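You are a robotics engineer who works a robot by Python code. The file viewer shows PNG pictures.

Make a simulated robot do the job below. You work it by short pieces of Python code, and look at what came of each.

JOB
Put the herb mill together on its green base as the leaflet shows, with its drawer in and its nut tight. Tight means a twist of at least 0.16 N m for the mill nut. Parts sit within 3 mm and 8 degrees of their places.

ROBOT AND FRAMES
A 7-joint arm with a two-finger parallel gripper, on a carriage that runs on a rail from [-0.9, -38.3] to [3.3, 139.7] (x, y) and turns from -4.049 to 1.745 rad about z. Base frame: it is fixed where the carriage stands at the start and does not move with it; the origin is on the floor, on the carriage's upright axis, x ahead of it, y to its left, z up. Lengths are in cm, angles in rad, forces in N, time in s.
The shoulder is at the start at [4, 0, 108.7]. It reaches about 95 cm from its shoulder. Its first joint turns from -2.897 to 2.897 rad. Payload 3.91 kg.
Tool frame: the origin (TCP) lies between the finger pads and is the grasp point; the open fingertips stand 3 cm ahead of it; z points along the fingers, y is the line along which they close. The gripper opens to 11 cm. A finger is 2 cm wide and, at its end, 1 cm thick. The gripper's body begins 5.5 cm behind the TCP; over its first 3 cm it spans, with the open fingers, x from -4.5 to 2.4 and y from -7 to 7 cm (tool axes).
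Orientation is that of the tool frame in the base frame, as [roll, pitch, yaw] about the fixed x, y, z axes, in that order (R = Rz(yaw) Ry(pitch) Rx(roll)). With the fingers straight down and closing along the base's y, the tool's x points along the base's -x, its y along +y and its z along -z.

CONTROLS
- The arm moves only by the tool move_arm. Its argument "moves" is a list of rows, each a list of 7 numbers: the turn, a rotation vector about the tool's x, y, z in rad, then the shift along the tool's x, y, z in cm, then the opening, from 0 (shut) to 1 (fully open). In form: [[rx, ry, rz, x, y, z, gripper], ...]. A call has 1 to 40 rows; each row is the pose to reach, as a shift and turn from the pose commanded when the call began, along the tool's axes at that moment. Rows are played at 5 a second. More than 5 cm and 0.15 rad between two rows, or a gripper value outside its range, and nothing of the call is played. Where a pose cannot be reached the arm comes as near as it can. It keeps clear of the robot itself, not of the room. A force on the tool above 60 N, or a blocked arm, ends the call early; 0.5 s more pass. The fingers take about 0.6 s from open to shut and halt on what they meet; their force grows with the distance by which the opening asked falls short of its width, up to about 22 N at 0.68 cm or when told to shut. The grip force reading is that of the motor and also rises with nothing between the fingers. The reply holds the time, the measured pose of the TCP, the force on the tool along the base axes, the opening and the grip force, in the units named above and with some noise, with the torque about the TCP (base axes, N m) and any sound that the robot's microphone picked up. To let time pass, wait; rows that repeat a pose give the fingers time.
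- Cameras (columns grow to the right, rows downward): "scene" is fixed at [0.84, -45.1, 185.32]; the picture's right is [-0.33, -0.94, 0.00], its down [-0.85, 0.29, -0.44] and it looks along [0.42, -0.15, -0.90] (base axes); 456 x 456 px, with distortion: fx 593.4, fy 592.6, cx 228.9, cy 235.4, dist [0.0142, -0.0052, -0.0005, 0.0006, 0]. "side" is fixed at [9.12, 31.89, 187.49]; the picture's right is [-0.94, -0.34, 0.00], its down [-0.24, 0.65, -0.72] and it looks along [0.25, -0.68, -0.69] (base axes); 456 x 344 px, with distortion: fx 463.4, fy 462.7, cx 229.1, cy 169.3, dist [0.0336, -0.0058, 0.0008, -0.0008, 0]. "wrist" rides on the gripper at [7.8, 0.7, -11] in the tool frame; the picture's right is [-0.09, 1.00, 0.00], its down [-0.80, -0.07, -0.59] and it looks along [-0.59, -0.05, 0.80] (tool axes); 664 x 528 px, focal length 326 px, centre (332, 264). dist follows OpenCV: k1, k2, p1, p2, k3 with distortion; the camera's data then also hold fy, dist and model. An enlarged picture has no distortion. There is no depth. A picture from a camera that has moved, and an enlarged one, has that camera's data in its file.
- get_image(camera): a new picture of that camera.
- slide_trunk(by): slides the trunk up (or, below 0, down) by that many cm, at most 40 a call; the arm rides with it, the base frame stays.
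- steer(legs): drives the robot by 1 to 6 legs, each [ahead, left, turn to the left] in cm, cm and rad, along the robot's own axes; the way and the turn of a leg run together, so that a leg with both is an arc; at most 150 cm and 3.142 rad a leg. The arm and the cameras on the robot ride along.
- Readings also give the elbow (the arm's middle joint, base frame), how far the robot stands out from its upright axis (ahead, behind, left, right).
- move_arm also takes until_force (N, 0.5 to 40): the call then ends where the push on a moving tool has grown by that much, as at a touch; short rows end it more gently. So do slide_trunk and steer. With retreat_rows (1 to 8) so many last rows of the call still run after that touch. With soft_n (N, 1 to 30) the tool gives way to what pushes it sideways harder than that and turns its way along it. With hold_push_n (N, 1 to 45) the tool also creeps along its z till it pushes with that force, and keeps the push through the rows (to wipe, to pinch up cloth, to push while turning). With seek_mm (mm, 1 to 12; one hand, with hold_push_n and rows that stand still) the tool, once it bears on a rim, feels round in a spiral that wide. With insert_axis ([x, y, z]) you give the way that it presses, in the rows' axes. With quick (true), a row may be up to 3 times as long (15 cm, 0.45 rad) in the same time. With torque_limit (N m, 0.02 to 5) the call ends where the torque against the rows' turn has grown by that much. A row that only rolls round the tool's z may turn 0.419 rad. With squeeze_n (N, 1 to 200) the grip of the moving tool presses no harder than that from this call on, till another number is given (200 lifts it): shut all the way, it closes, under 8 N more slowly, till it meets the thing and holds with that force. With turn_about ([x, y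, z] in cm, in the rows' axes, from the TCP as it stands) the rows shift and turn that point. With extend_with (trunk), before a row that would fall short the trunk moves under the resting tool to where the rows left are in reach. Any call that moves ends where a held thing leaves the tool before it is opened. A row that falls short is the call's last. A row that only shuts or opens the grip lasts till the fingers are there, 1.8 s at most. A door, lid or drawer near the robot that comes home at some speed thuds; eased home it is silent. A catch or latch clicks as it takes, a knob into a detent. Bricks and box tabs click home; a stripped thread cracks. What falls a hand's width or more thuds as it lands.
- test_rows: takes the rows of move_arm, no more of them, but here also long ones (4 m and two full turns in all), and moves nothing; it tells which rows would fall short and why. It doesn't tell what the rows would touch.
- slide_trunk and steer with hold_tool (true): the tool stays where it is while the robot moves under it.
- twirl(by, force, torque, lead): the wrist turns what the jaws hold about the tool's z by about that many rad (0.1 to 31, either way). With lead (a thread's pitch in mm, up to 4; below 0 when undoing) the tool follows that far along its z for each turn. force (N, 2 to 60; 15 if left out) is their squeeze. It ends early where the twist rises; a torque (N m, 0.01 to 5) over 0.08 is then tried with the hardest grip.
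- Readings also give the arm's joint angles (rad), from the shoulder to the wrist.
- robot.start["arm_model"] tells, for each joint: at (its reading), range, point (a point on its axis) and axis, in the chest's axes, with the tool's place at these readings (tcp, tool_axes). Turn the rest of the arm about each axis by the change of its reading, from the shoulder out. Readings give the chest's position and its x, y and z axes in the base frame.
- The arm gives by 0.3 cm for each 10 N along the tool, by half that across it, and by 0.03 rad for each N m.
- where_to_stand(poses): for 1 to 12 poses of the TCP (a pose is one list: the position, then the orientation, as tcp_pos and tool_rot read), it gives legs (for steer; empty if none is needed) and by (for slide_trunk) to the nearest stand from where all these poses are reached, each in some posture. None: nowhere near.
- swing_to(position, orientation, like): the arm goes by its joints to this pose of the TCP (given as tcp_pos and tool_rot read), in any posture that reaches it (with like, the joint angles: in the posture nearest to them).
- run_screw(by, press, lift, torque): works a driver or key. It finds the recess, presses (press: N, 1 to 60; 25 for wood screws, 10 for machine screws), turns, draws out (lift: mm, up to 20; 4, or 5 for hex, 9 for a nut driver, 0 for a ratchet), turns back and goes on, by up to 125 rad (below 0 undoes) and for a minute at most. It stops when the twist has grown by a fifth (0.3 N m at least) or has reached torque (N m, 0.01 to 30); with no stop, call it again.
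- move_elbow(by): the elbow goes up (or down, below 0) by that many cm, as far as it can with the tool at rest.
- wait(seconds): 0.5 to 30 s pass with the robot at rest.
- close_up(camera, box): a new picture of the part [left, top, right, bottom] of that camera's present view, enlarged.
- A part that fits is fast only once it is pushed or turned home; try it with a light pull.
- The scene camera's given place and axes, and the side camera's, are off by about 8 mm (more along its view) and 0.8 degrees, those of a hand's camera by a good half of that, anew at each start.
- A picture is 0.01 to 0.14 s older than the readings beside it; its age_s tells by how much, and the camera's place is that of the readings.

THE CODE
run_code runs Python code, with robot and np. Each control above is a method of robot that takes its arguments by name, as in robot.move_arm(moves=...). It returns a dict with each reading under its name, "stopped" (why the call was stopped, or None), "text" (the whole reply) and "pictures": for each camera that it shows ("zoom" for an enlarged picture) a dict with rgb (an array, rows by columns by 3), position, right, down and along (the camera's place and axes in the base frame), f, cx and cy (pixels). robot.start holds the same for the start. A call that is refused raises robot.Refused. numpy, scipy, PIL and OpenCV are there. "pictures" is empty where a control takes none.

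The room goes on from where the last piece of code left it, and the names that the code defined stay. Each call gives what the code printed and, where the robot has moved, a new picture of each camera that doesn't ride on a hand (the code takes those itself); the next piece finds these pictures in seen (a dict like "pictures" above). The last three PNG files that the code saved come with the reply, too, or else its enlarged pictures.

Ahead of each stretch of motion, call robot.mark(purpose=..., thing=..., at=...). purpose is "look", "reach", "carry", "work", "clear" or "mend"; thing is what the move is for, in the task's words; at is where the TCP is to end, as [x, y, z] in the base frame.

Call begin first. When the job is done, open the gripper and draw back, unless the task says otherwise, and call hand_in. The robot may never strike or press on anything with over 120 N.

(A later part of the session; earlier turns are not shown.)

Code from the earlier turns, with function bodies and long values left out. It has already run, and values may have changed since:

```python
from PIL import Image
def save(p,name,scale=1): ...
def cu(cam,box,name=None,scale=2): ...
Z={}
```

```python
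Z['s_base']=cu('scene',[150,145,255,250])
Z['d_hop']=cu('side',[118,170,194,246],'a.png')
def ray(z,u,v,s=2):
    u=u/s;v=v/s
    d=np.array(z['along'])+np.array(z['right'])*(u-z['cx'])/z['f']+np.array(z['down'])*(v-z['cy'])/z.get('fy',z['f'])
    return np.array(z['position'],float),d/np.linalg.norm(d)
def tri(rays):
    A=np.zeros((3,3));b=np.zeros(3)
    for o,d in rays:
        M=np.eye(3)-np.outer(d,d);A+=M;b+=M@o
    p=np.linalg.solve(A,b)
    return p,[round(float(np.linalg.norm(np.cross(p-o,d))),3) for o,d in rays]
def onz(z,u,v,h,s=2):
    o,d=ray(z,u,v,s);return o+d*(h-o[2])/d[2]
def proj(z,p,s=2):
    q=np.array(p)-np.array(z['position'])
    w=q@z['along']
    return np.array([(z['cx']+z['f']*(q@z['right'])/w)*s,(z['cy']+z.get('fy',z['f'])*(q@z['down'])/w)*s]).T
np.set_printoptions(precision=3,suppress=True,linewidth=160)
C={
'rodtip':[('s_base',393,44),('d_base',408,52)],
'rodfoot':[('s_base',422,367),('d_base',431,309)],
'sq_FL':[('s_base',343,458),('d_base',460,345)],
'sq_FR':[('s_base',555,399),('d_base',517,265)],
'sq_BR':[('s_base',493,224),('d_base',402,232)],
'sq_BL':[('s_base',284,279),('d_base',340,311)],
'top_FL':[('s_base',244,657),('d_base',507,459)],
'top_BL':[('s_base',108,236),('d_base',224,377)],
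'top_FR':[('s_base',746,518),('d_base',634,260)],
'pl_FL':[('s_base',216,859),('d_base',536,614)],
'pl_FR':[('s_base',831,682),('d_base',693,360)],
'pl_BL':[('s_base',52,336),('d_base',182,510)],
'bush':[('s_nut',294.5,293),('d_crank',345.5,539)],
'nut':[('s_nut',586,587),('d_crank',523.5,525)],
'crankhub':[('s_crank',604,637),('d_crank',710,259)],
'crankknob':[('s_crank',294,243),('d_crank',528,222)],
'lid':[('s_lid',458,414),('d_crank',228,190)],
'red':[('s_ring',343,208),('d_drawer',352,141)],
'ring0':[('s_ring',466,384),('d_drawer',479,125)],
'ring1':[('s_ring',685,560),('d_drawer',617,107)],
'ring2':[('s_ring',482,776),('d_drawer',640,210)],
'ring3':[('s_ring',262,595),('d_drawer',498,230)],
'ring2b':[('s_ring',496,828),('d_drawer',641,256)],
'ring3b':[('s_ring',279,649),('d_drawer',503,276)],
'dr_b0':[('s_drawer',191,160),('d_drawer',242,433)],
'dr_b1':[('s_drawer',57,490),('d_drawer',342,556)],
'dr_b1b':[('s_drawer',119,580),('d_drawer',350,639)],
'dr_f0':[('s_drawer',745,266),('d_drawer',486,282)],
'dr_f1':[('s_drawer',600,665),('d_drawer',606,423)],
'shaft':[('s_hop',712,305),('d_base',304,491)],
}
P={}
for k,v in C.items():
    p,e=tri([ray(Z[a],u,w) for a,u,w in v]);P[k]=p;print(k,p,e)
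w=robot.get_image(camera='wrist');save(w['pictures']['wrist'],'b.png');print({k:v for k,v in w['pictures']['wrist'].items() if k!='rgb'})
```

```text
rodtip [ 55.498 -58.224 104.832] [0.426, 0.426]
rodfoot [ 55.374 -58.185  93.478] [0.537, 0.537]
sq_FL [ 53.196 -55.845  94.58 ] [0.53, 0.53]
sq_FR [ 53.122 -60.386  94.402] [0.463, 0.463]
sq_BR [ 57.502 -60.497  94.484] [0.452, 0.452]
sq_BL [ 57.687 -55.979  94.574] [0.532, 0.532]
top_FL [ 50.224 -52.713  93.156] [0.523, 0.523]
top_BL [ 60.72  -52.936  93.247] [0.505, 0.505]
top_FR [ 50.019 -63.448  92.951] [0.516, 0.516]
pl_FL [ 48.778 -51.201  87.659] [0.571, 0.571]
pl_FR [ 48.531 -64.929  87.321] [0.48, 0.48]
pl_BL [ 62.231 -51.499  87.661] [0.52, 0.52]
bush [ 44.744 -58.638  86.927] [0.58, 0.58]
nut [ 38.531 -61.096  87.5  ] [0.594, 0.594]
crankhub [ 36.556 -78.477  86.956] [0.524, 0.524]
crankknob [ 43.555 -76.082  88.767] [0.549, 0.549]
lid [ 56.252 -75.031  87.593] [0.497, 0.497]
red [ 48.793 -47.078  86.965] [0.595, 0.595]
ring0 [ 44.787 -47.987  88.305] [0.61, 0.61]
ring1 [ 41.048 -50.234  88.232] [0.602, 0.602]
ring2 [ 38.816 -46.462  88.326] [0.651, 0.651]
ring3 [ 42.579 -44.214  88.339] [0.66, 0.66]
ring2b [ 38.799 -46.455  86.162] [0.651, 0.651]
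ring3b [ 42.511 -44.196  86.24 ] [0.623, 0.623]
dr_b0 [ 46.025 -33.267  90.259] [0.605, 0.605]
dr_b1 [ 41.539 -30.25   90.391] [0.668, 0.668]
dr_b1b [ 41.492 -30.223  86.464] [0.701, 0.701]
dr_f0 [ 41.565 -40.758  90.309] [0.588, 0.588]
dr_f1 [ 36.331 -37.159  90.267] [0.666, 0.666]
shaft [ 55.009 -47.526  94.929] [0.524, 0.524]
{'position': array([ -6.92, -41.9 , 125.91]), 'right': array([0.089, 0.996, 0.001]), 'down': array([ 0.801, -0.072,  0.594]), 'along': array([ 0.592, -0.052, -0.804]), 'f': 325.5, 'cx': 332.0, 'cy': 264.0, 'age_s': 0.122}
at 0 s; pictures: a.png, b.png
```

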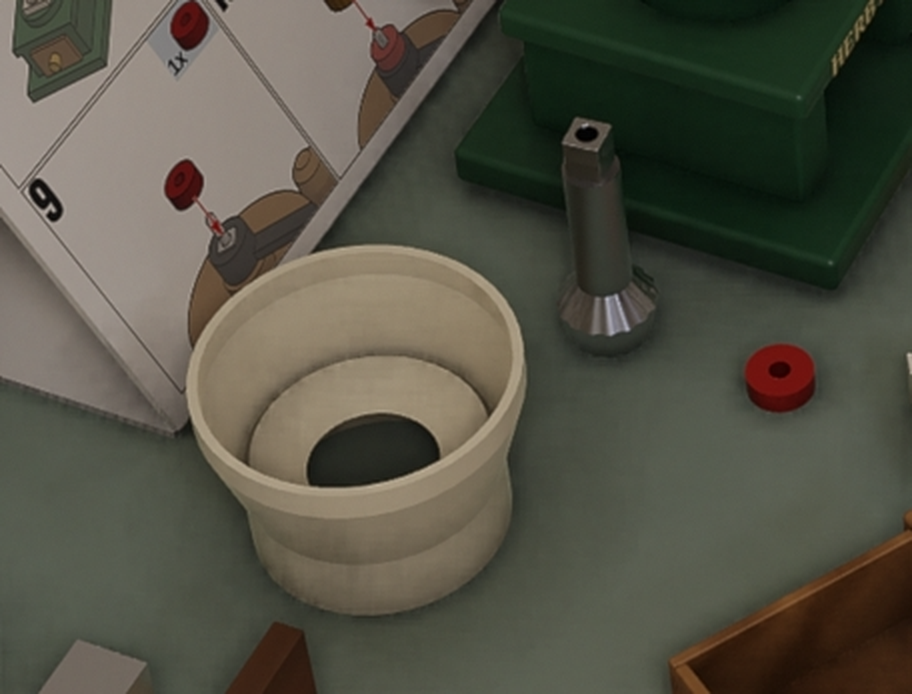

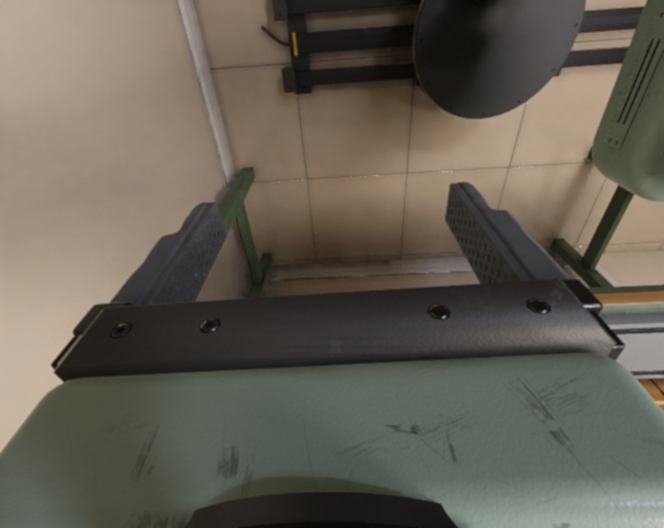

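```python
for i in range(4):
    w=robot.get_image(camera='wrist');print(w.keys() if i==0 else '',w['text'],w['pictures']['wrist']['position'],w['pictures']['wrist']['along'])
Z['w0_l']=cu('wrist',[100,180,260,320],'a.png',1.5)
Z['w0_r']=cu('wrist',[420,160,580,300],'b.png',1.5)
print(Z['w0_l']['rgb'].shape,{k:v for k,v in Z['w0_l'].items() if k!='rgb'})
Z['d_all']=cu('side',[0,0,456,344],'c.png',2)
Z['s_all']=cu('scene',[0,0,456,456])
print({k:v for k,v in Z['s_all'].items() if k!='rgb'})
```

```text
dict_keys(['stopped', 'text', 'taken', 'pictures']) taken [ -6.92 -41.9  125.91] [ 0.592 -0.052 -0.804]
 taken [ -6.92 -41.9  125.91] [ 0.592 -0.052 -0.804]
 taken [ -6.92 -41.9  125.91] [ 0.592 -0.052 -0.804]
 taken [ -6.92 -41.9  125.91] [ 0.592 -0.052 -0.804]
(528, 664, 3) {'position': array([ -6.92, -41.9 , 125.91]), 'right': array([0.089, 0.996, 0.001]), 'down': array([ 0.801, -0.072,  0.594]), 'along': array([ 0.592, -0.052, -0.804]), 'f': 1227.6, 'cx': 905.3, 'cy': 316.8, 'age_s': 0.122}
{'position': array([  0.84, -45.1 , 185.32]), 'right': array([-0.329, -0.944,  0.   ]), 'down': array([-0.846,  0.295, -0.444]), 'along': array([ 0.419, -0.146, -0.896]), 'f': 593.8, 'cx': 228.9, 'cy': 235.1, 'age_s': 0.112}
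at 0 s; pictures: a.png, b.png, c.png
```

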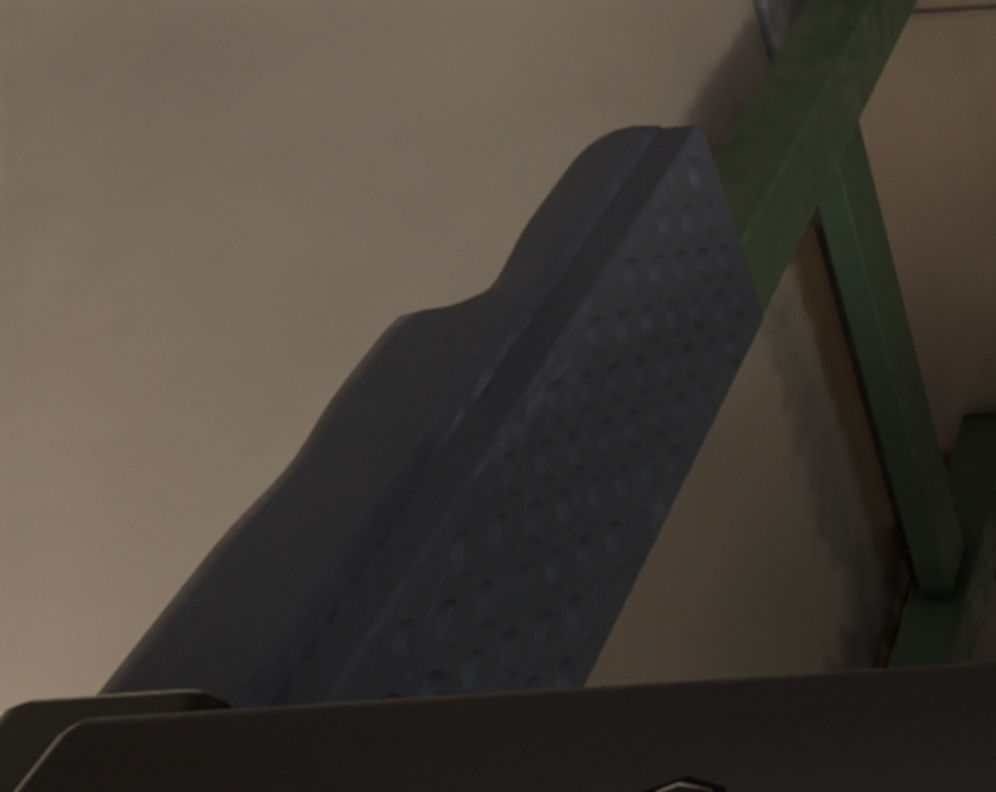

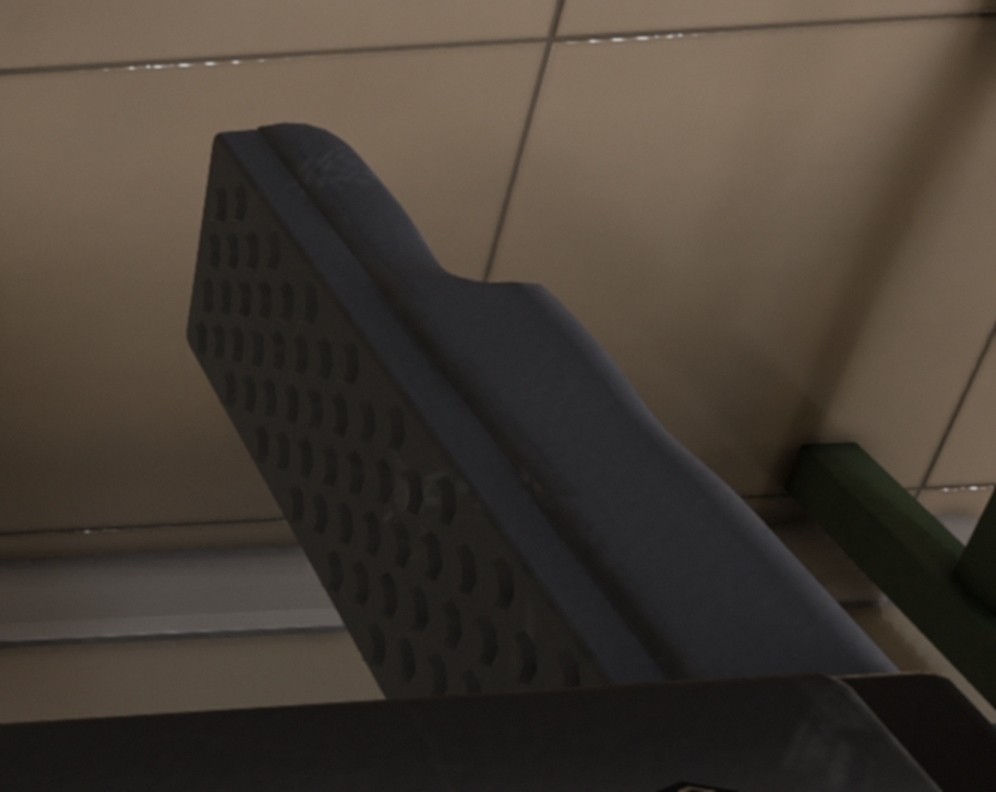

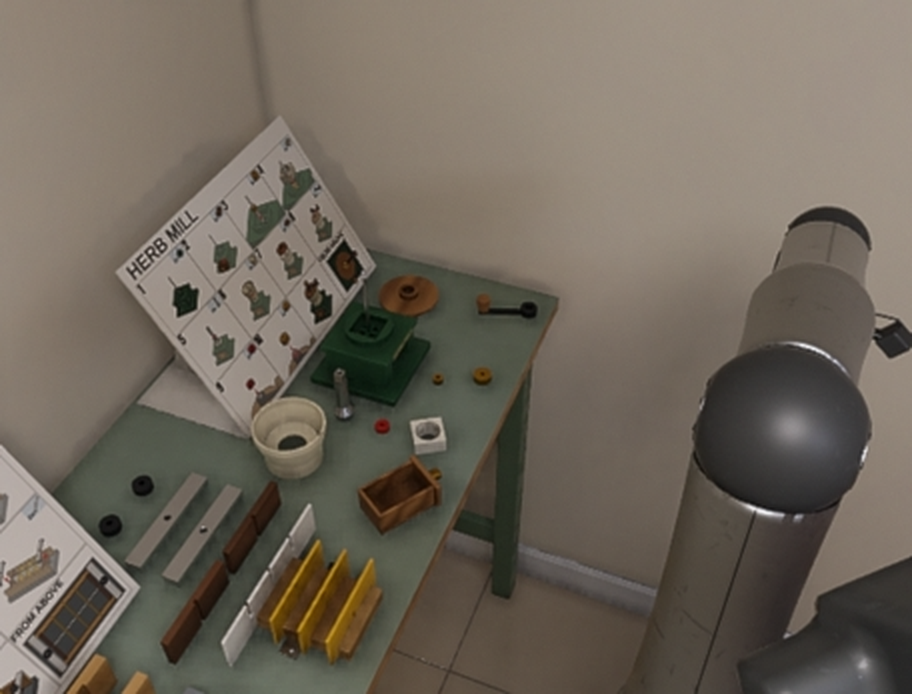

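```python
from scipy.spatial.transform import Rotation as Rot, Slerp
from scipy.optimize import least_squares
for n,a,b in [('leaf TL',(35,36),(116,271)),('leaf BL',(81,186),(249,432)),('leaf BR',(290.6,137.8),(377,266)),('table corner',(374,268),(557,297))]:
    print(n,tri([ray(Z['s_all'],*a,s=1),ray(Z['d_all'],*b)]))
print('wall foot',onz(Z['d_all'],450,555,0),onz(Z['d_all'],645,620,0),onz(Z['s_all'],312,362,0,1),onz(Z['s_all'],350,455,0,1))
print('plank',tri([ray(Z['s_all'],50,233,s=1),ray(Z['d_all'],275,481)]),'white',tri([ray(Z['s_all'],42,266,s=1),ray(Z['d_all'],310,505)]))
# finger corners in tool frame
R0=Rot.from_euler('xyz',[np.pi,0,-np.pi]).as_matrix();print(R0)
wz=Z['w0_l']
Rc_nom=R0.T@np.array([wz['right'],wz['down'],wz['along']]).T
print(Rc_nom)
tc_nom=np.array([7.8,0.7,-11.0])
for k,u,v,y in [('w0_l',697,125,-5.5),('w0_l',763,315,-5.5),('w0_r',217,133,5.5),('w0_r',187,338,5.5),('w0_l',587,685,-5.5),('w0_r',385,700,5.5),('w0_r',608,683,5.5)]:
    z=Z[k];d=Rc_nom@np.array([(u/1.5-z['cx'])/z['f'],(v/1.5-z['cy'])/z['f'],1]);print(k,tc_nom+d*(y-tc_nom[1])/d[1])
for u,v in [(260,128),(320,126),(445,272),(540,285),(660,425),(895,670)]:
    z=Z['w0_r'];d=Rc_nom@np.array([(u/1.5-z['cx'])/z['f'],(v/1.5-z['cy'])/z['f'],1]);print('outer',tc_nom+d*(0.9-tc_nom[0])/d[0])
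AM=robot.start['arm_model']
def fk(q):
    T=np.eye(4);pts=[]
    for i in range(7):
        ax=np.array(AM['axis'][i]);ax=ax/np.linalg.norm(ax);p=np.array(AM['point'][i])
        pts.append(T[:3,:3]@p+T[:3,3])
        R=Rot.from_rotvec(ax*(q[i]-AM['at'][i])).as_matrix()
        M=np.eye(4);M[:3,:3]=R;M[:3,3]=p-R@p;T=T@M
    return T[:3,:3]@np.array(AM['tcp'])+T[:3,3],T[:3,:3]@np.array(AM['tool_axes']).T,pts
def ori(az,tilt=0):
    # az: azimuth of tool x (camera side), deg; tilt: fingers lean toward az (camera on the upper side)
    a=np.radians(az);t=np.radians(tilt)
    h=np.array([np.cos(a),np.sin(a),0]);up=np.array([0,0,1.])
    z=h*np.sin(t)-up*np.cos(t);x=h*np.cos(t)+up*np.sin(t)
    return np.array([x,np.cross(z,x),z]).T
def rpy(R): return Rot.from_matrix(R).as_euler('xyz').tolist()
poses=[[38,-40,90]+rpy(ori(56,30)),[48,-58,92]+rpy(ori(-1,30)),[54,-58,110]+rpy(ori(-1,27)),[55,-47,97]+rpy(ori(0,0)),[55.4,-58,118]+rpy(ori(0,0)),[56,-75,90]+rpy(ori(60,0)),[36.5,-78.5,89]+rpy(ori(199,0))]
print(robot.where_to_stand(poses=poses))
```

```text
leaf TL (array([ 80.328, -38.919, 112.584]), [0.392, 0.392])
leaf BL (array([ 65.011, -37.858,  89.203]), [0.224, 0.224])
leaf BR (array([ 64.366, -80.411,  86.245]), [0.404, 0.404])
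table corner (array([ 33.288, -84.489,  85.068]), [0.608, 0.608])
wall foot [ 53.18  -83.956   0.   ] [  6.738 -82.967   0.   ] [ 36.847 -85.344   0.   ] [  7.647 -85.2     0.   ]
plank (array([ 56.636, -30.545,  90.574]), [0.483, 0.483]) white (array([ 50.26 , -28.103,  91.501]), [0.479, 0.479])
[[-1. -0. -0.]
 [-0.  1.  0.]
 [ 0.  0. -1.]]
[[-0.089 -0.801 -0.592]
 [ 0.996 -0.072 -0.052]
 [-0.001 -0.594  0.804]]
w0_l [ 1.421 -5.5    3.367]
w0_l [-0.517 -5.5    3.438]
w0_r [1.562 5.5   2.934]
w0_r [-0.325  5.5    3.   ]
w0_l [-0.588 -5.5   -1.427]
w0_r [-0.442  5.5   -1.698]
w0_r [ 1.458  5.5   -3.827]
outer [0.9   6.391 4.442]
outer [0.9   6.889 4.379]
outer [0.9   6.882 1.574]
outer [0.9   7.449 1.263]
outer [ 0.9    7.379 -0.705]
outer [ 0.9    7.413 -3.248]
{'stopped': None, 'text': 'legs: [[-0.92, -38.74, 0.0]]\nby: 0.0', 'legs': [[-0.92, -38.74, 0.0]], 'by': 0.0, 'pictures': {}}
at 0 s; pictures: scene, side
```

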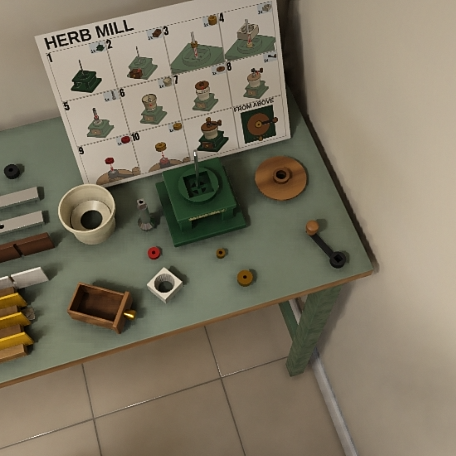

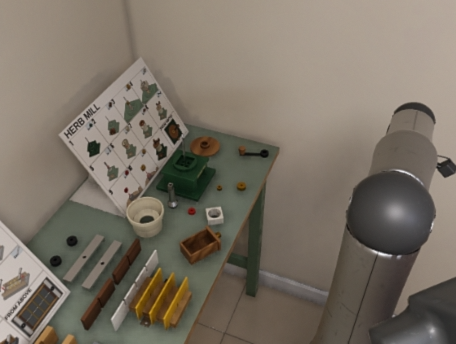

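```python
import cv2
class S: pass
S.p=np.array([1.04,-42.42,114.8]);S.R=R0.copy();S.g=1.0;S.log=[];S.last=robot.start
def tcp(tip,R): return np.array(tip,float)-3*R[:,2]
def tipnow(): return S.p+3*S.R[:,2]
def plan(wps,v=4.0,w=0.13,blend=2.0,acc=2.0,vend=None):
    """wps: list of (tip,R,g). Returns absolute rows (p,R,g); corners are rounded, ends eased."""
    pts=[(tipnow(),S.R,S.g)]+[(np.array(a,float),b,c) for a,b,c in wps]
    T=[0]
    for (a,Ra,ga),(b,Rb,gb) in zip(pts[:-1],pts[1:]):
        ang=np.linalg.norm(Rot.from_matrix(Ra.T@Rb).as_rotvec())
        T.append(T[-1]+max(np.linalg.norm(tcp(b,Rb)-tcp(a,Ra))/v,ang/w,0.05))
    T=np.array(T);dt=0.02
    k=max(int(blend/dt),1)
    t=np.clip(np.arange(-k*dt,T[-1]+k*dt+dt,dt),0,T[-1])
    pos=np.array([np.interp(t,T,[p[0][i] for p in pts]) for i in range(3)]).T
    q=Slerp(T,Rot.from_matrix([p[1] for p in pts]))(t).as_quat()
    for i in range(1,len(q)):
        if q[i]@q[i-1]<0:q[i]*=-1
    g=np.interp(t,T,[p[2] for p in pts])
    X=np.c_[pos,q,g];ker=np.ones(k)/k
    X=np.array([np.convolve(X[:,i],ker,'valid') for i in range(8)]).T
    n=max(int(np.ceil((len(X)-1)*dt-0.1)),1)
    out=[]
    for i in np.linspace(0,len(X)-1,n+1)[1:]:
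        x=X[int(round(i))];R=Rot.from_quat(x[3:7]).as_matrix();out.append((tcp(x[:3],R),R,float(np.clip(x[7],0,1))))
    out[-1]=(tcp(pts[-1][0],pts[-1][1]),pts[-1][1],pts[-1][2])
    return out
def torows(ab): return [list(map(float,Rot.from_matrix(S.R.T@R).as_rotvec()))+list(map(float,S.R.T@(p-S.p)))+[float(g)] for p,R,g in ab]
def meas(r): return np.array(r['tcp_pos']),Rot.from_euler('xyz',r['tool_rot']).as_matrix()
def report(r):
    p,R=meas(r)
    print('t',r['time'],'stop',r['stopped'],'| tip',p+3*R[:,2],'dp',p-S.p,'dR',Rot.from_matrix(R@S.R.T).as_rotvec(),'F',r['ft_force'],'M',r['moment'],'w',r['grip_width'],'gf',r['grip_force'],'q',r['joint angles'])
    ex=[l for l in r['text'].split('\n') if l.split(':')[0] not in ('time','tcp_pos','tool_rot','ft_force','moment','grip_width','grip_force','joint angles','elbow','trunk travel left (down, up)','robot x, y, heading','stands out','chest position','chest axes')]
    if ex: print('   ',ex)
def run(ab,**kw):
    r=robot.move_arm(moves=torows(ab),**kw)
    S.g=ab[-1][2]
    if r['stopped'] or any(k in kw for k in('soft_n','hold_push_n')):
        S.p=meas(r)[0]; S.R=ab[-1][1] if np.linalg.norm(Rot.from_matrix(meas(r)[1]@ab[-1][1].T).as_rotvec())<0.012 else meas(r)[1]
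    else: S.p,S.R=ab[-1][0].copy(),ab[-1][1].copy()
    S.last=r;S.log.append((S.p.copy(),S.R.copy(),{k:v for k,v in r.items() if k!='pictures'}));report(r);return r
def test(ab): print(len(ab),robot.test_rows(moves=torows(ab))['text'])
W={}
def snap(name,boxes=(),show=True,scale=1.5):
    w=robot.get_image(camera='wrist')['pictures']['wrist']
    W[name]=dict(full=w,p=S.p.copy(),R=S.R.copy(),r={k:v for k,v in S.last.items() if k!='pictures'})
    # sharp mosaic (x4) of the upper part of the view
    tiles=[]
    for j in range(3):
        tiles.append([robot.close_up(camera='wrist',box=[166*i,132*j,166*(i+1),132*(j+1)])['pictures']['zoom'] for i in range(4)])
    m=dict(tiles[0][0]);m['rgb']=np.vstack([np.hstack([t['rgb'] for t in row]) for row in tiles])
    W[name]['m']=m;W[name]['tiles']=[[{k:t[k] for k in('f','cx','cy')} for t in row] for row in tiles]
    if show: save(w,'w_'+name+'.png',scale)
    return W[name]
Rd=ori(56,30)
ab=plan([([37.8,-40.6,95.0],Rd,8.6/11)],v=4.0,w=0.135,blend=2.5)
test(ab)
robot.mark(purpose='reach',thing='drawer',at=list(map(float,ab[-1][0])))
r=run(ab)
s=snap('pre_drawer');print(s['tiles'][0][:2],s['tiles'][1][0],s['full']['position'],s['full']['f'],S.p+S.R@tc_nom,meas(r)[0]+meas(r)[1]@tc_nom)
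```

```text
19 every row is in reach
t 4.3 stop None | tip [ 37.824 -40.798  94.83 ] dp [ 0.029 -0.196 -0.168] dR [-0.001  0.002 -0.001] F [0.1, -1.1, 0.2] M [-0.02, 0.04, 0.0] w 8.6 gf 0.1 q [0.991, 0.698, -0.122, 1.571, 0.571, 1.213, 0.773]
    ["joints allow a turn about the tool's z of: [2.443, -4.887]"]
[{'f': 1302.0, 'cx': 1328.0, 'cy': 1056.0}, {'f': 1302.0, 'cx': 664.0, 'cy': 1056.0}] {'f': 1302.0, 'cx': 1328.0, 'cy': 528.0} [ 38.15 -41.33 111.03] 325.5 [ 38.243 -41.195 111.024] [ 38.3   -41.384 110.853]
at 4 s; pictures: scene, side, w_pre_drawer.png
```

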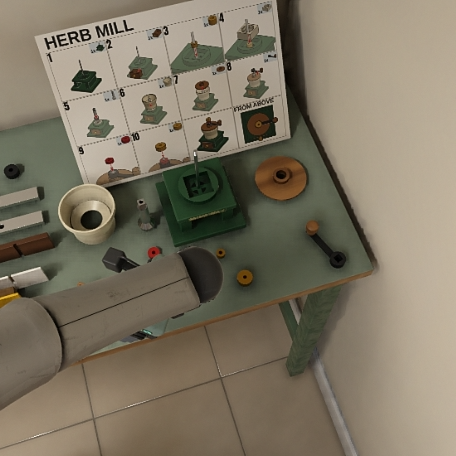

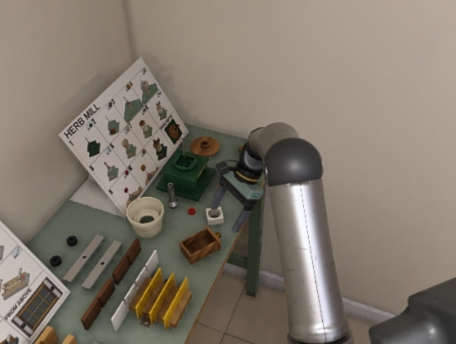

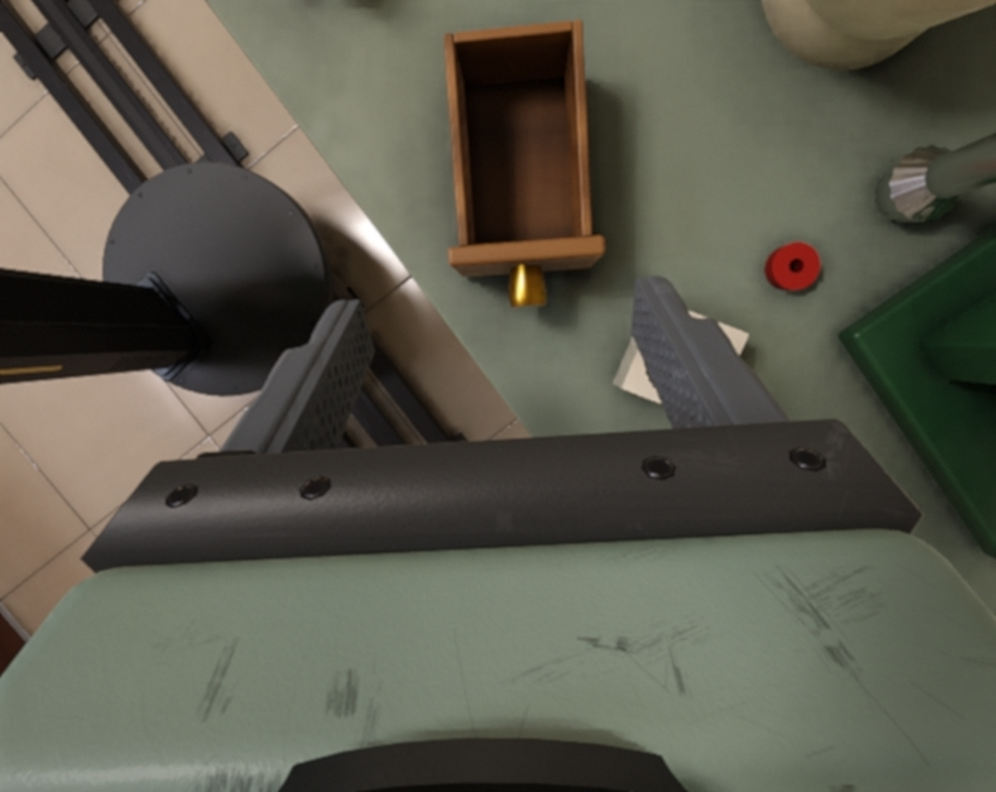

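```python
def crop(z,x0,y0,w,h,name,scale=1,gamma=0.75,curves=(),pts=()):
    im=np.asarray(z['rgb'])[y0:y0+h,x0:x0+w].astype(np.float32)/255
    im=(np.clip(im,0,1)**gamma*255).astype(np.uint8)
    im=cv2.resize(im,None,fx=scale,fy=scale,interpolation=cv2.INTER_CUBIC).copy()
    for c in curves:
        q=((np.array(c)-[x0,y0])*scale-0.5)*16
        cv2.polylines(im,[np.round(q).astype(np.int32)],False,(0,255,255),1,cv2.LINE_AA,4)
    for p in pts:
        q=((np.array(p)-[x0,y0])*scale-0.5)*16
        cv2.circle(im,(int(q[0]),int(q[1])),24,(255,0,255),-1,cv2.LINE_AA,4)
    Image.fromarray(im).save(name)
m=W['pre_drawer']['m']
crop(m,1120,20,560,840,'a.png',1.25)
crop(m,1600,600,660,500,'b.png',1.5)
crop(m,760,760,330,400,'c.png',2)
Z['d_g1']=cu('side',[195,165,271,241])
```

```text
at 4 s; pictures: a.png, b.png, c.png
```

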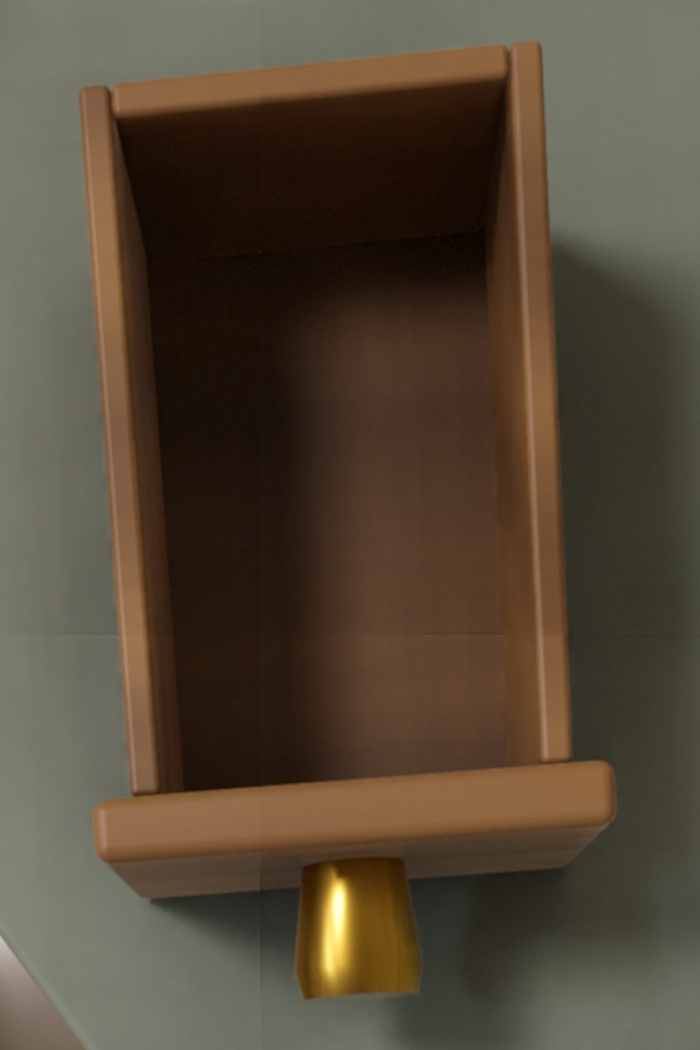

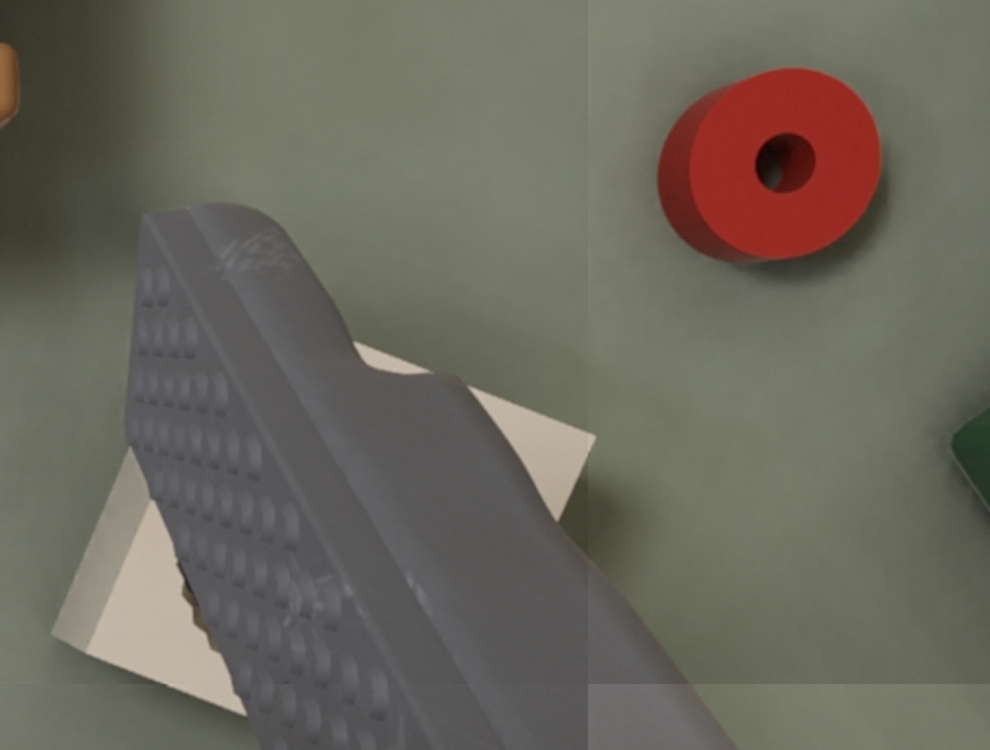

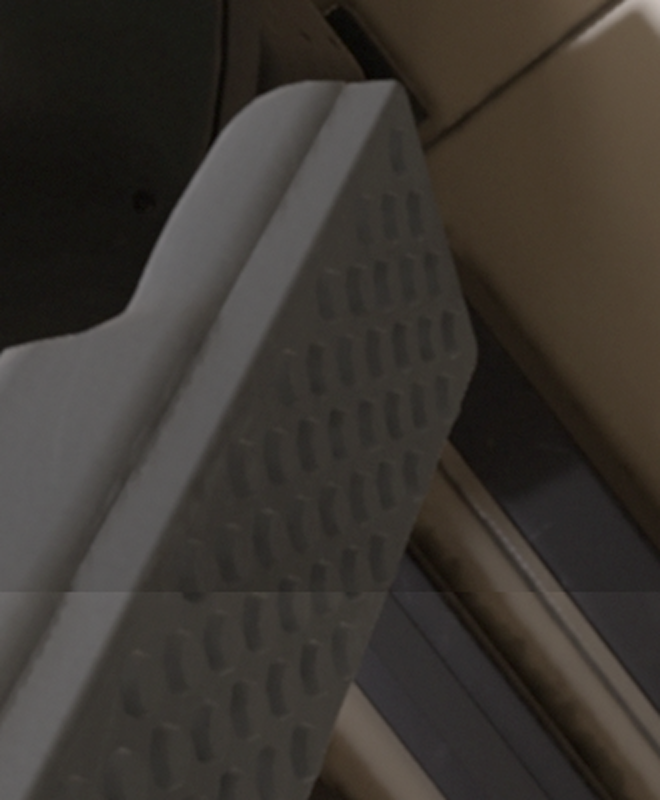

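```python
crop(Z['d_g1'],0,0,456,347,'a.png',2)
cu('side',[190,110,310,230],'b.png')
```

```text
at 4 s; pictures: a.png, b.png
```

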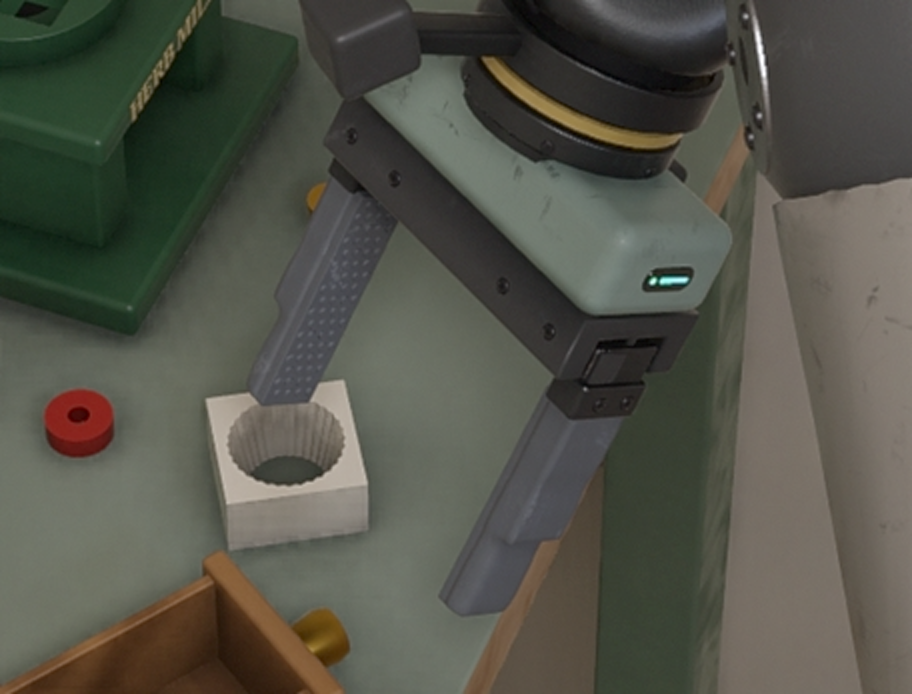

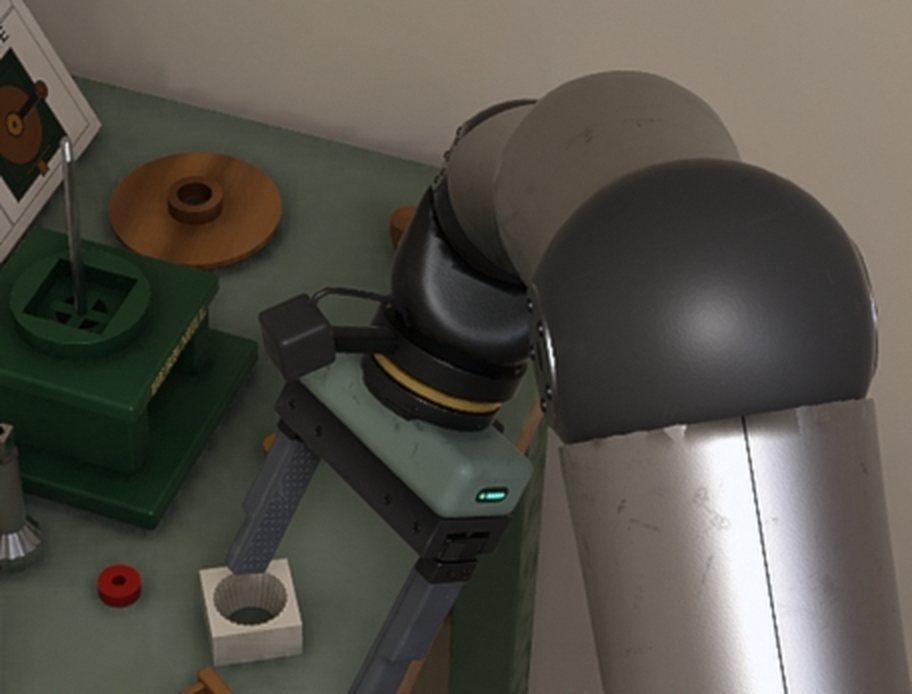

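```python
PR={};V={};OBS=[];VIEW={}
def par(n,mu,sg):
    mu=np.atleast_1d(np.array(mu,float));PR[n]=(mu,np.ones_like(mu)*sg);V[n]=mu.copy()
par('scene',np.zeros(7),np.array([.8,.8,1.0,.012,.012,.012,.002]));par('side',np.zeros(7),np.array([.8,1,1,.012,.012,.012,.002]))
par('wrist',np.zeros(7),np.array([.4,.4,.4,.007,.007,.007,.002]))
par('tz',86,2);par('fin',[1.0,3.0,0.0],np.array([.05,.05,.03]))
def rv(v): return cv2.Rodrigues(np.asarray(v,float))[0]
def orth(M):
    u,_,vt=np.linalg.svd(M);return u@vt
Rc_nom=orth(Rc_nom)
def Rz(a): return np.array([[np.cos(a),-np.sin(a),0],[np.sin(a),np.cos(a),0],[0,0,1]])
POSE={}
def addpose(n,p,R,sp=0.07,sr=0.002): POSE[n]=(np.array(p),np.array(R));par('pose_'+n,np.zeros(6),np.array([sp]*3+[sr]*3))
def toolpose(V,n): d=V['pose_'+n];return POSE[n][0]+d[:3],rv(d[3:])@POSE[n][1]
def addfixed(n,z,cam): VIEW[n]=dict(z=z,cam=cam,R=orth(np.array([z['right'],z['down'],z['along']]).T))
def addwrist(n,z,pose): VIEW[n]=dict(z=z,cam='wrist',pose=pose)
def addsnap(n):
    s=W[n];p,R=meas(s['r']);f=s['full'];R2=orth(np.array([f['right'],f['down'],f['along']]).T)@Rc_nom.T
    Rm=orth(R+R2);p2=np.array(f['position'])-Rm@tc_nom
    print(n,'meas-cmd',p-s['p'],'pic-cmd',p2-s['p'],Rot.from_matrix(R@s['R'].T).as_rotvec(),Rot.from_matrix(R2@s['R'].T).as_rotvec())
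    addpose(n,(p+p2)/2,Rm);addwrist(n,s['m'],n)
def campose(V,n):
    v=VIEW[n];d=V[v['cam']]
    if v['cam']=='wrist':
        p,R=toolpose(V,v['pose']);return p+R@(tc_nom+d[:3]),R@rv(d[3:6])@Rc_nom,v['z']['f']*(1+d[6])
    return np.array(v['z']['position'])+d[:3],rv(d[3:6])@v['R'],v['z']['f']*(1+d[6])
def prj(V,n,X):
    o,R,f=campose(V,n);q=(np.asarray(X)-o)@R;z=VIEW[n]['z']
    return q[...,:2]/q[...,2:]*f+[z['cx'],z['cy']]
def vray(n,uv):
    o,R,f=campose(V,n);z=VIEW[n]['z'];d=R@np.array([(uv[0]-z['cx'])/f,(uv[1]-z['cy'])/f,1]);return o,d/np.linalg.norm(d)
def vz(n,uv,h): o,d=vray(n,uv);return o+d*(h-o[2])/d[2]
class Trk(dict):
    def __init__(s,d): super().__init__(d);s.used=set()
    def __getitem__(s,k): s.used.add(k);return dict.__getitem__(s,k)
def addobs(tag,fn):
    t=Trk(V);fn(t);OBS.append(dict(tag=tag,fn=fn,dep=t.used))
def opt(view,fn,uv,sg=0.7,tag=''):
    uv=np.array(uv,float);addobs(view+':'+tag,lambda V:((prj(V,view,fn(V))-uv)/sg).ravel())
COV={}
def solve(it=6,verbose=True):
    names=list(PR);idx={};n=0
    for k in names: idx[k]=n;n+=len(PR[k][0])
    for _ in range(it):
        H=np.zeros((n,n));b=np.zeros(n)
        for k in names:
            i=idx[k];mu,sg=PR[k];ii=np.arange(i,i+len(mu));H[ii,ii]+=1/sg**2;b[ii]+=(V[k]-mu)/sg**2
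        for o in OBS:
            r=o['fn'](V);cols=[];J=[]
            for k in o['dep']:
                for j in range(len(V[k])):
                    V[k][j]+=1e-5;J.append((o['fn'](V)-r)/1e-5);V[k][j]-=1e-5;cols.append(idx[k]+j)
            J=np.array(J).T;wt=1/(1+(r/o.get('c',2.5))**2)
            H[np.ix_(cols,cols)]+=J.T@(J*wt[:,None]);b[cols]+=J.T@(r*wt)
        dx=-np.linalg.solve(H,b)
        for k in names: V[k]=V[k]+dx[idx[k]:idx[k]+len(V[k])]
    sd=np.sqrt(np.diag(np.linalg.inv(H)))
    for k in names: COV[k]=sd[idx[k]:idx[k]+len(V[k])]
    if verbose: print('big:',[(o['tag'],np.round(o['fn'](V),1).tolist() if len(o['fn'](V))<3 else round(float(np.median(np.abs(o['fn'](V)))/o.get('c',2.5)),2)) for o in OBS if (np.abs(o['fn'](V)).max()>2.5 if len(o['fn'](V))<3 else np.median(np.abs(o['fn'](V)))>0.8*o.get('c',2.5))])
def show(*ks):
    for k in ks: print(k,V[k],'+-',COV.get(k))
for k,z in Z.items():
    if k[0]=='s':addfixed(k,z,'scene')
    if k[0]=='d':addfixed(k,z,'side')
addpose('start',[1.04,-42.42,114.8],R0);addwrist('w0_l',Z['w0_l'],'start');addwrist('w0_r',Z['w0_r'],'start')
addsnap('pre_drawer')
def fincorner(pose,sx,sy,w): 
    def f(V):
        p,R=toolpose(V,pose);a=V['fin'];return p+R@np.array([sx*a[0],sy*(w/2+a[2]),a[1]])
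    return f
A=np.array
for vw,uv,sx,sy in [('w0_l',(698,124),1,-1),('w0_l',(764,315),-1,-1),('w0_r',(215,133),1,1),('w0_r',(186,339),-1,1)]: opt(vw,fincorner('start',sx,sy,11.0),A(uv)/1.5,1.5,'fin')
for uv,sx,sy in [(A((399,80))/2+760,1,-1),(A((480,358))/2+760,-1,-1),(A((143,214))/1.5+(1600,600),1,1),(A((124,437))/1.5+(1600,600),-1,1)]: opt('pre_drawer',fincorner('pre_drawer',sx,sy,8.6),uv,1.5,'fin')
for uv,sx,sy in [((266,405),1,1),((312,401),-1,1),((439,598),1,-1)]: opt('d_g1',fincorner('pre_drawer',sx,sy,8.6),A(uv)/2,1,'fin')
# objects on the table: (x,y,yaw)
def on(name):
    def fr(V): a=V[name];return np.array([a[0],a[1],V['tz'][0]]),Rz(a[2])
    return fr
def L(fr,loc):
    def f(V): p,R=fr(V);return p+np.asarray(loc(V),float)@R.T
    return f
sg3=A([3,3,.3])
par('drawer',[39.1,-38.7,np.radians(56)],sg3);par('drD',[8.3,2.75,4,0.7,3.2,4.2],1)
par('ring',[41.8,-47.2,np.radians(31)],sg3);par('ringD',[2.19,2.15],1)
par('base',[55.4,-58.2,-0.02],sg3);par('baseD',[7,1.5,5.5,7.1,2.25,8.5,7.3,18.9],1) # plate half,h; slab half,h; pocket half, boss h, floor h, rod h
for n,p,h in [('bush',P['bush'],1.1),('nut',P['nut'],1.4),('red',P['red'],.8),('lid',P['lid'],2),('shaft',P['shaft'],8.8),('crank',P['crankhub'],1.4)]:
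    par(n,[p[0],p[1],0.33 if n=='crank' else 0],sg3);par(n+'H',h,0.15)
fr=on('drawer')
def dpt(kind,s,fr=fr):
    def loc(V):
        Lb,bw,bh,pt,pw,ph=V['drD']
        return {'bt':(Lb,s*bw,bh),'bb':(Lb,s*bw,0),'pbt':(0,s*pw,ph),'pft':(-pt,s*pw,ph),'pfb':(-pt,s*pw,0),'wt':(0,s*bw,bh)}[kind]
    return L(fr,loc)
for k,s_,uv in [('bt',1,(78,87)),('bt',-1,(542,39)),('pbt',1,(92,801)),('pbt',-1,(613,759)),('pft',1,(96,861)),('pft',-1,(617,820)),('pfb',1,(142,900)),('pfb',-1,(567,868)),('wt',1,(132,797)),('wt',-1,(572,763))]: opt('pre_drawer',dpt(k,s_),A(uv)/1.25+(1120,20),2,k)
for k,s_,uv in [('bt',-1,(192,156)),('bt',1,(53,492)),('bb',1,(118,581)),('pbt',-1,(724,259)),('pft',-1,(769,270)),('pbt',1,(576,662)),('pft',1,(623,674)),('pfb',1,(668,758)),('pfb',-1,(808,368))]: opt('s_drawer',dpt(k,s_),A(uv)/2,1,k)
for k,s_,uv in [('bt',-1,(240,432)),('bt',1,(342,557)),('bb',1,(350,640)),('pbt',-1,(474,286)),('pft',-1,(496,275)),('pbt',1,(596,430)),('pft',1,(618,419)),('pfb',1,(620,502))]: opt('d_drawer',dpt(k,s_),A(uv)/2,1,k)
def rpt(sx,sy,top,fr=on('ring')): return L(fr,lambda V:(sx*V['ringD'][0],sy*V['ringD'][0],top*V['ringD'][1]))
def bpt(i,j,sx,sy,fr=on('base')): return L(fr,lambda V:(sx*V['baseD'][i],sy*V['baseD'][i],V['baseD'][j]))
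def cpt(n): return L(on(n),lambda V:(0,0,V[n+'H'][0]))
M={'ring0':rpt(1,-1,1),'ring1':rpt(-1,-1,1),'ring2':rpt(-1,1,1),'ring3':rpt(1,1,1),'ring2b':rpt(-1,1,0),'ring3b':rpt(1,1,0),
'sq_FL':bpt(4,5,-1,1),'sq_FR':bpt(4,5,-1,-1),'sq_BR':bpt(4,5,1,-1),'sq_BL':bpt(4,5,1,1),'rodtip':bpt(0,7,0,0),'rodfoot':bpt(0,6,0,0),
'top_FL':bpt(2,3,-1,1),'top_FR':bpt(2,3,-1,-1),'top_BL':bpt(2,3,1,1),'pl_FL':bpt(0,1,-1,1),'pl_FR':bpt(0,1,-1,-1),'pl_BL':bpt(0,1,1,1),
'bush':cpt('bush'),'nut':cpt('nut'),'red':cpt('red'),'lid':cpt('lid'),'shaft':cpt('shaft'),'crankhub':cpt('crank')}
for k,f in M.items():
    for a,u,v in C[k]: opt(a,f,(u/2,v/2),2 if k[:2] in('to','pl') or k[:3]=='rod' else 0.6,k)
for k,uv in [('ring0',(597,436)),('ring2',(86,653)),('ring2b',(50,634)),('red',(785,163))]: opt('pre_drawer',M[k],A(uv)/1.5+(1600,600),1.2,k)
solve();show(*PR)
```

```text
pre_drawer meas-cmd [ 0.029 -0.196 -0.168] pic-cmd [-0.13  -0.143  0.01 ] [-0.001  0.002 -0.001] [-0.001  0.003  0.001]
big: []
scene [ 1.115  0.076 -0.921 -0.002 -0.011  0.     0.001] +- [0.347 0.296 0.457 0.003 0.003 0.003 0.002]
side [ 0.12   0.501 -0.018 -0.002  0.     0.006 -0.   ] +- [0.348 0.402 0.551 0.002 0.003 0.003 0.002]
wrist [-0.428 -0.067 -0.281  0.003 -0.002 -0.004 -0.   ] +- [0.065 0.061 0.087 0.003 0.004 0.002 0.002]
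tz [86.012] +- [0.129]
fin [0.968 2.999 0.032] +- [0.009 0.05  0.021]
pose_start [ 0.  0.  0.  0. -0. -0.] +- [0.07  0.07  0.07  0.002 0.002 0.002]
pose_pre_drawer [-0.016 -0.003  0.005 -0.    -0.001 -0.   ] +- [0.069 0.069 0.07  0.002 0.002 0.002]
drawer [ 40.48  -38.732   0.974] +- [0.076 0.077 0.003]
drD [8.33  2.759 3.972 0.734 3.238 4.04 ] +- [0.044 0.017 0.053 0.018 0.018 0.051]
ring [ 43.137 -47.247   0.536] +- [0.082 0.086 0.003]
ringD [2.185 2.161] +- [0.011 0.032]
base [ 56.698 -58.126  -0.027] +- [0.136 0.127 0.004]
baseD [ 6.769  1.585  5.305  7.089  2.238  8.481  7.43  18.872] +- [0.047 0.104 0.041 0.096 0.014 0.071 0.137 0.143]
bush [ 46.052 -58.569   0.   ] +- [0.105 0.124 0.3  ]
bushH [0.991] +- [0.077]
nut [ 39.845 -61.003   0.   ] +- [0.098 0.131 0.3  ]
nutH [1.564] +- [0.08]
red [ 50.17  -47.109   0.   ] +- [0.105 0.092 0.3  ]
redH [0.787] +- [0.064]
lid [ 57.523 -74.809   0.   ] +- [0.169 0.203 0.3  ]
lidH [1.855] +- [0.105]
shaft [ 56.36  -47.546   0.   ] +- [0.131 0.1   0.3  ]
shaftH [8.758] +- [0.077]
crank [ 37.833 -78.122   0.33 ] +- [0.127 0.211 0.3  ]
crankH [1.389] +- [0.104]
at 4 s; pictures: none, as the robot has not moved
```

```python
def inbase(p): o,R=on('base')(V);return R.T@(np.array(p)-o)
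for uv in [(275,752),(367,729),(632,652),(720,628)]: print(inbase(vz('s_base',A(uv)/2,87.55)))
for uv in [(516,553),(531,533),(604,407),(622,380),(250,478)]: print(inbase(vz('d_base',A(uv)/2,87.55)))
for uv in [(216,890),(838,714)]: print(inbase(vz('s_base',A(uv)/2,86.0)))
for uv in [(541,642),(180,531),(698,382)]: print(inbase(vz('d_base',A(uv)/2,86.0)))
def avg(cam,box,n=6):
    zs=[cu(cam,box) for _ in range(n)];z=dict(zs[0]);z['rgb']=np.mean([np.asarray(q['rgb'],float) for q in zs],0);return z
Z['s_slot']=avg('scene',[170,180,246,256]);addfixed('s_slot',Z['s_slot'],'scene')
Z['d_slot']=avg('side',[150,148,226,205]);addfixed('d_slot',Z['d_slot'],'side')
crop(Z['s_slot'],0,0,456,456,'a.png',2,0.5);crop(Z['d_slot'],0,0,456,347,'b.png',2,0.5)
crop(m,2200,560,456,900,'c.png',1,0.5)
```

```text
[-4.672  4.883  1.538]
[-4.735  2.875  1.538]
[-4.67  -3.035  1.538]
[-4.685 -5.005  1.538]
[-4.927  4.398  1.538]
[-5.004  3.337  1.538]
[-4.795 -3.312  1.538]
[-4.827 -4.825  1.538]
[5.254 4.59  1.538]
[-6.662  6.852 -0.012]
[-6.666 -7.051 -0.012]
[-6.797  6.576 -0.012]
[ 7.164  6.528 -0.012]
[-6.742 -7.225 -0.012]
at 4 s; pictures: a.png, b.png, c.png
```

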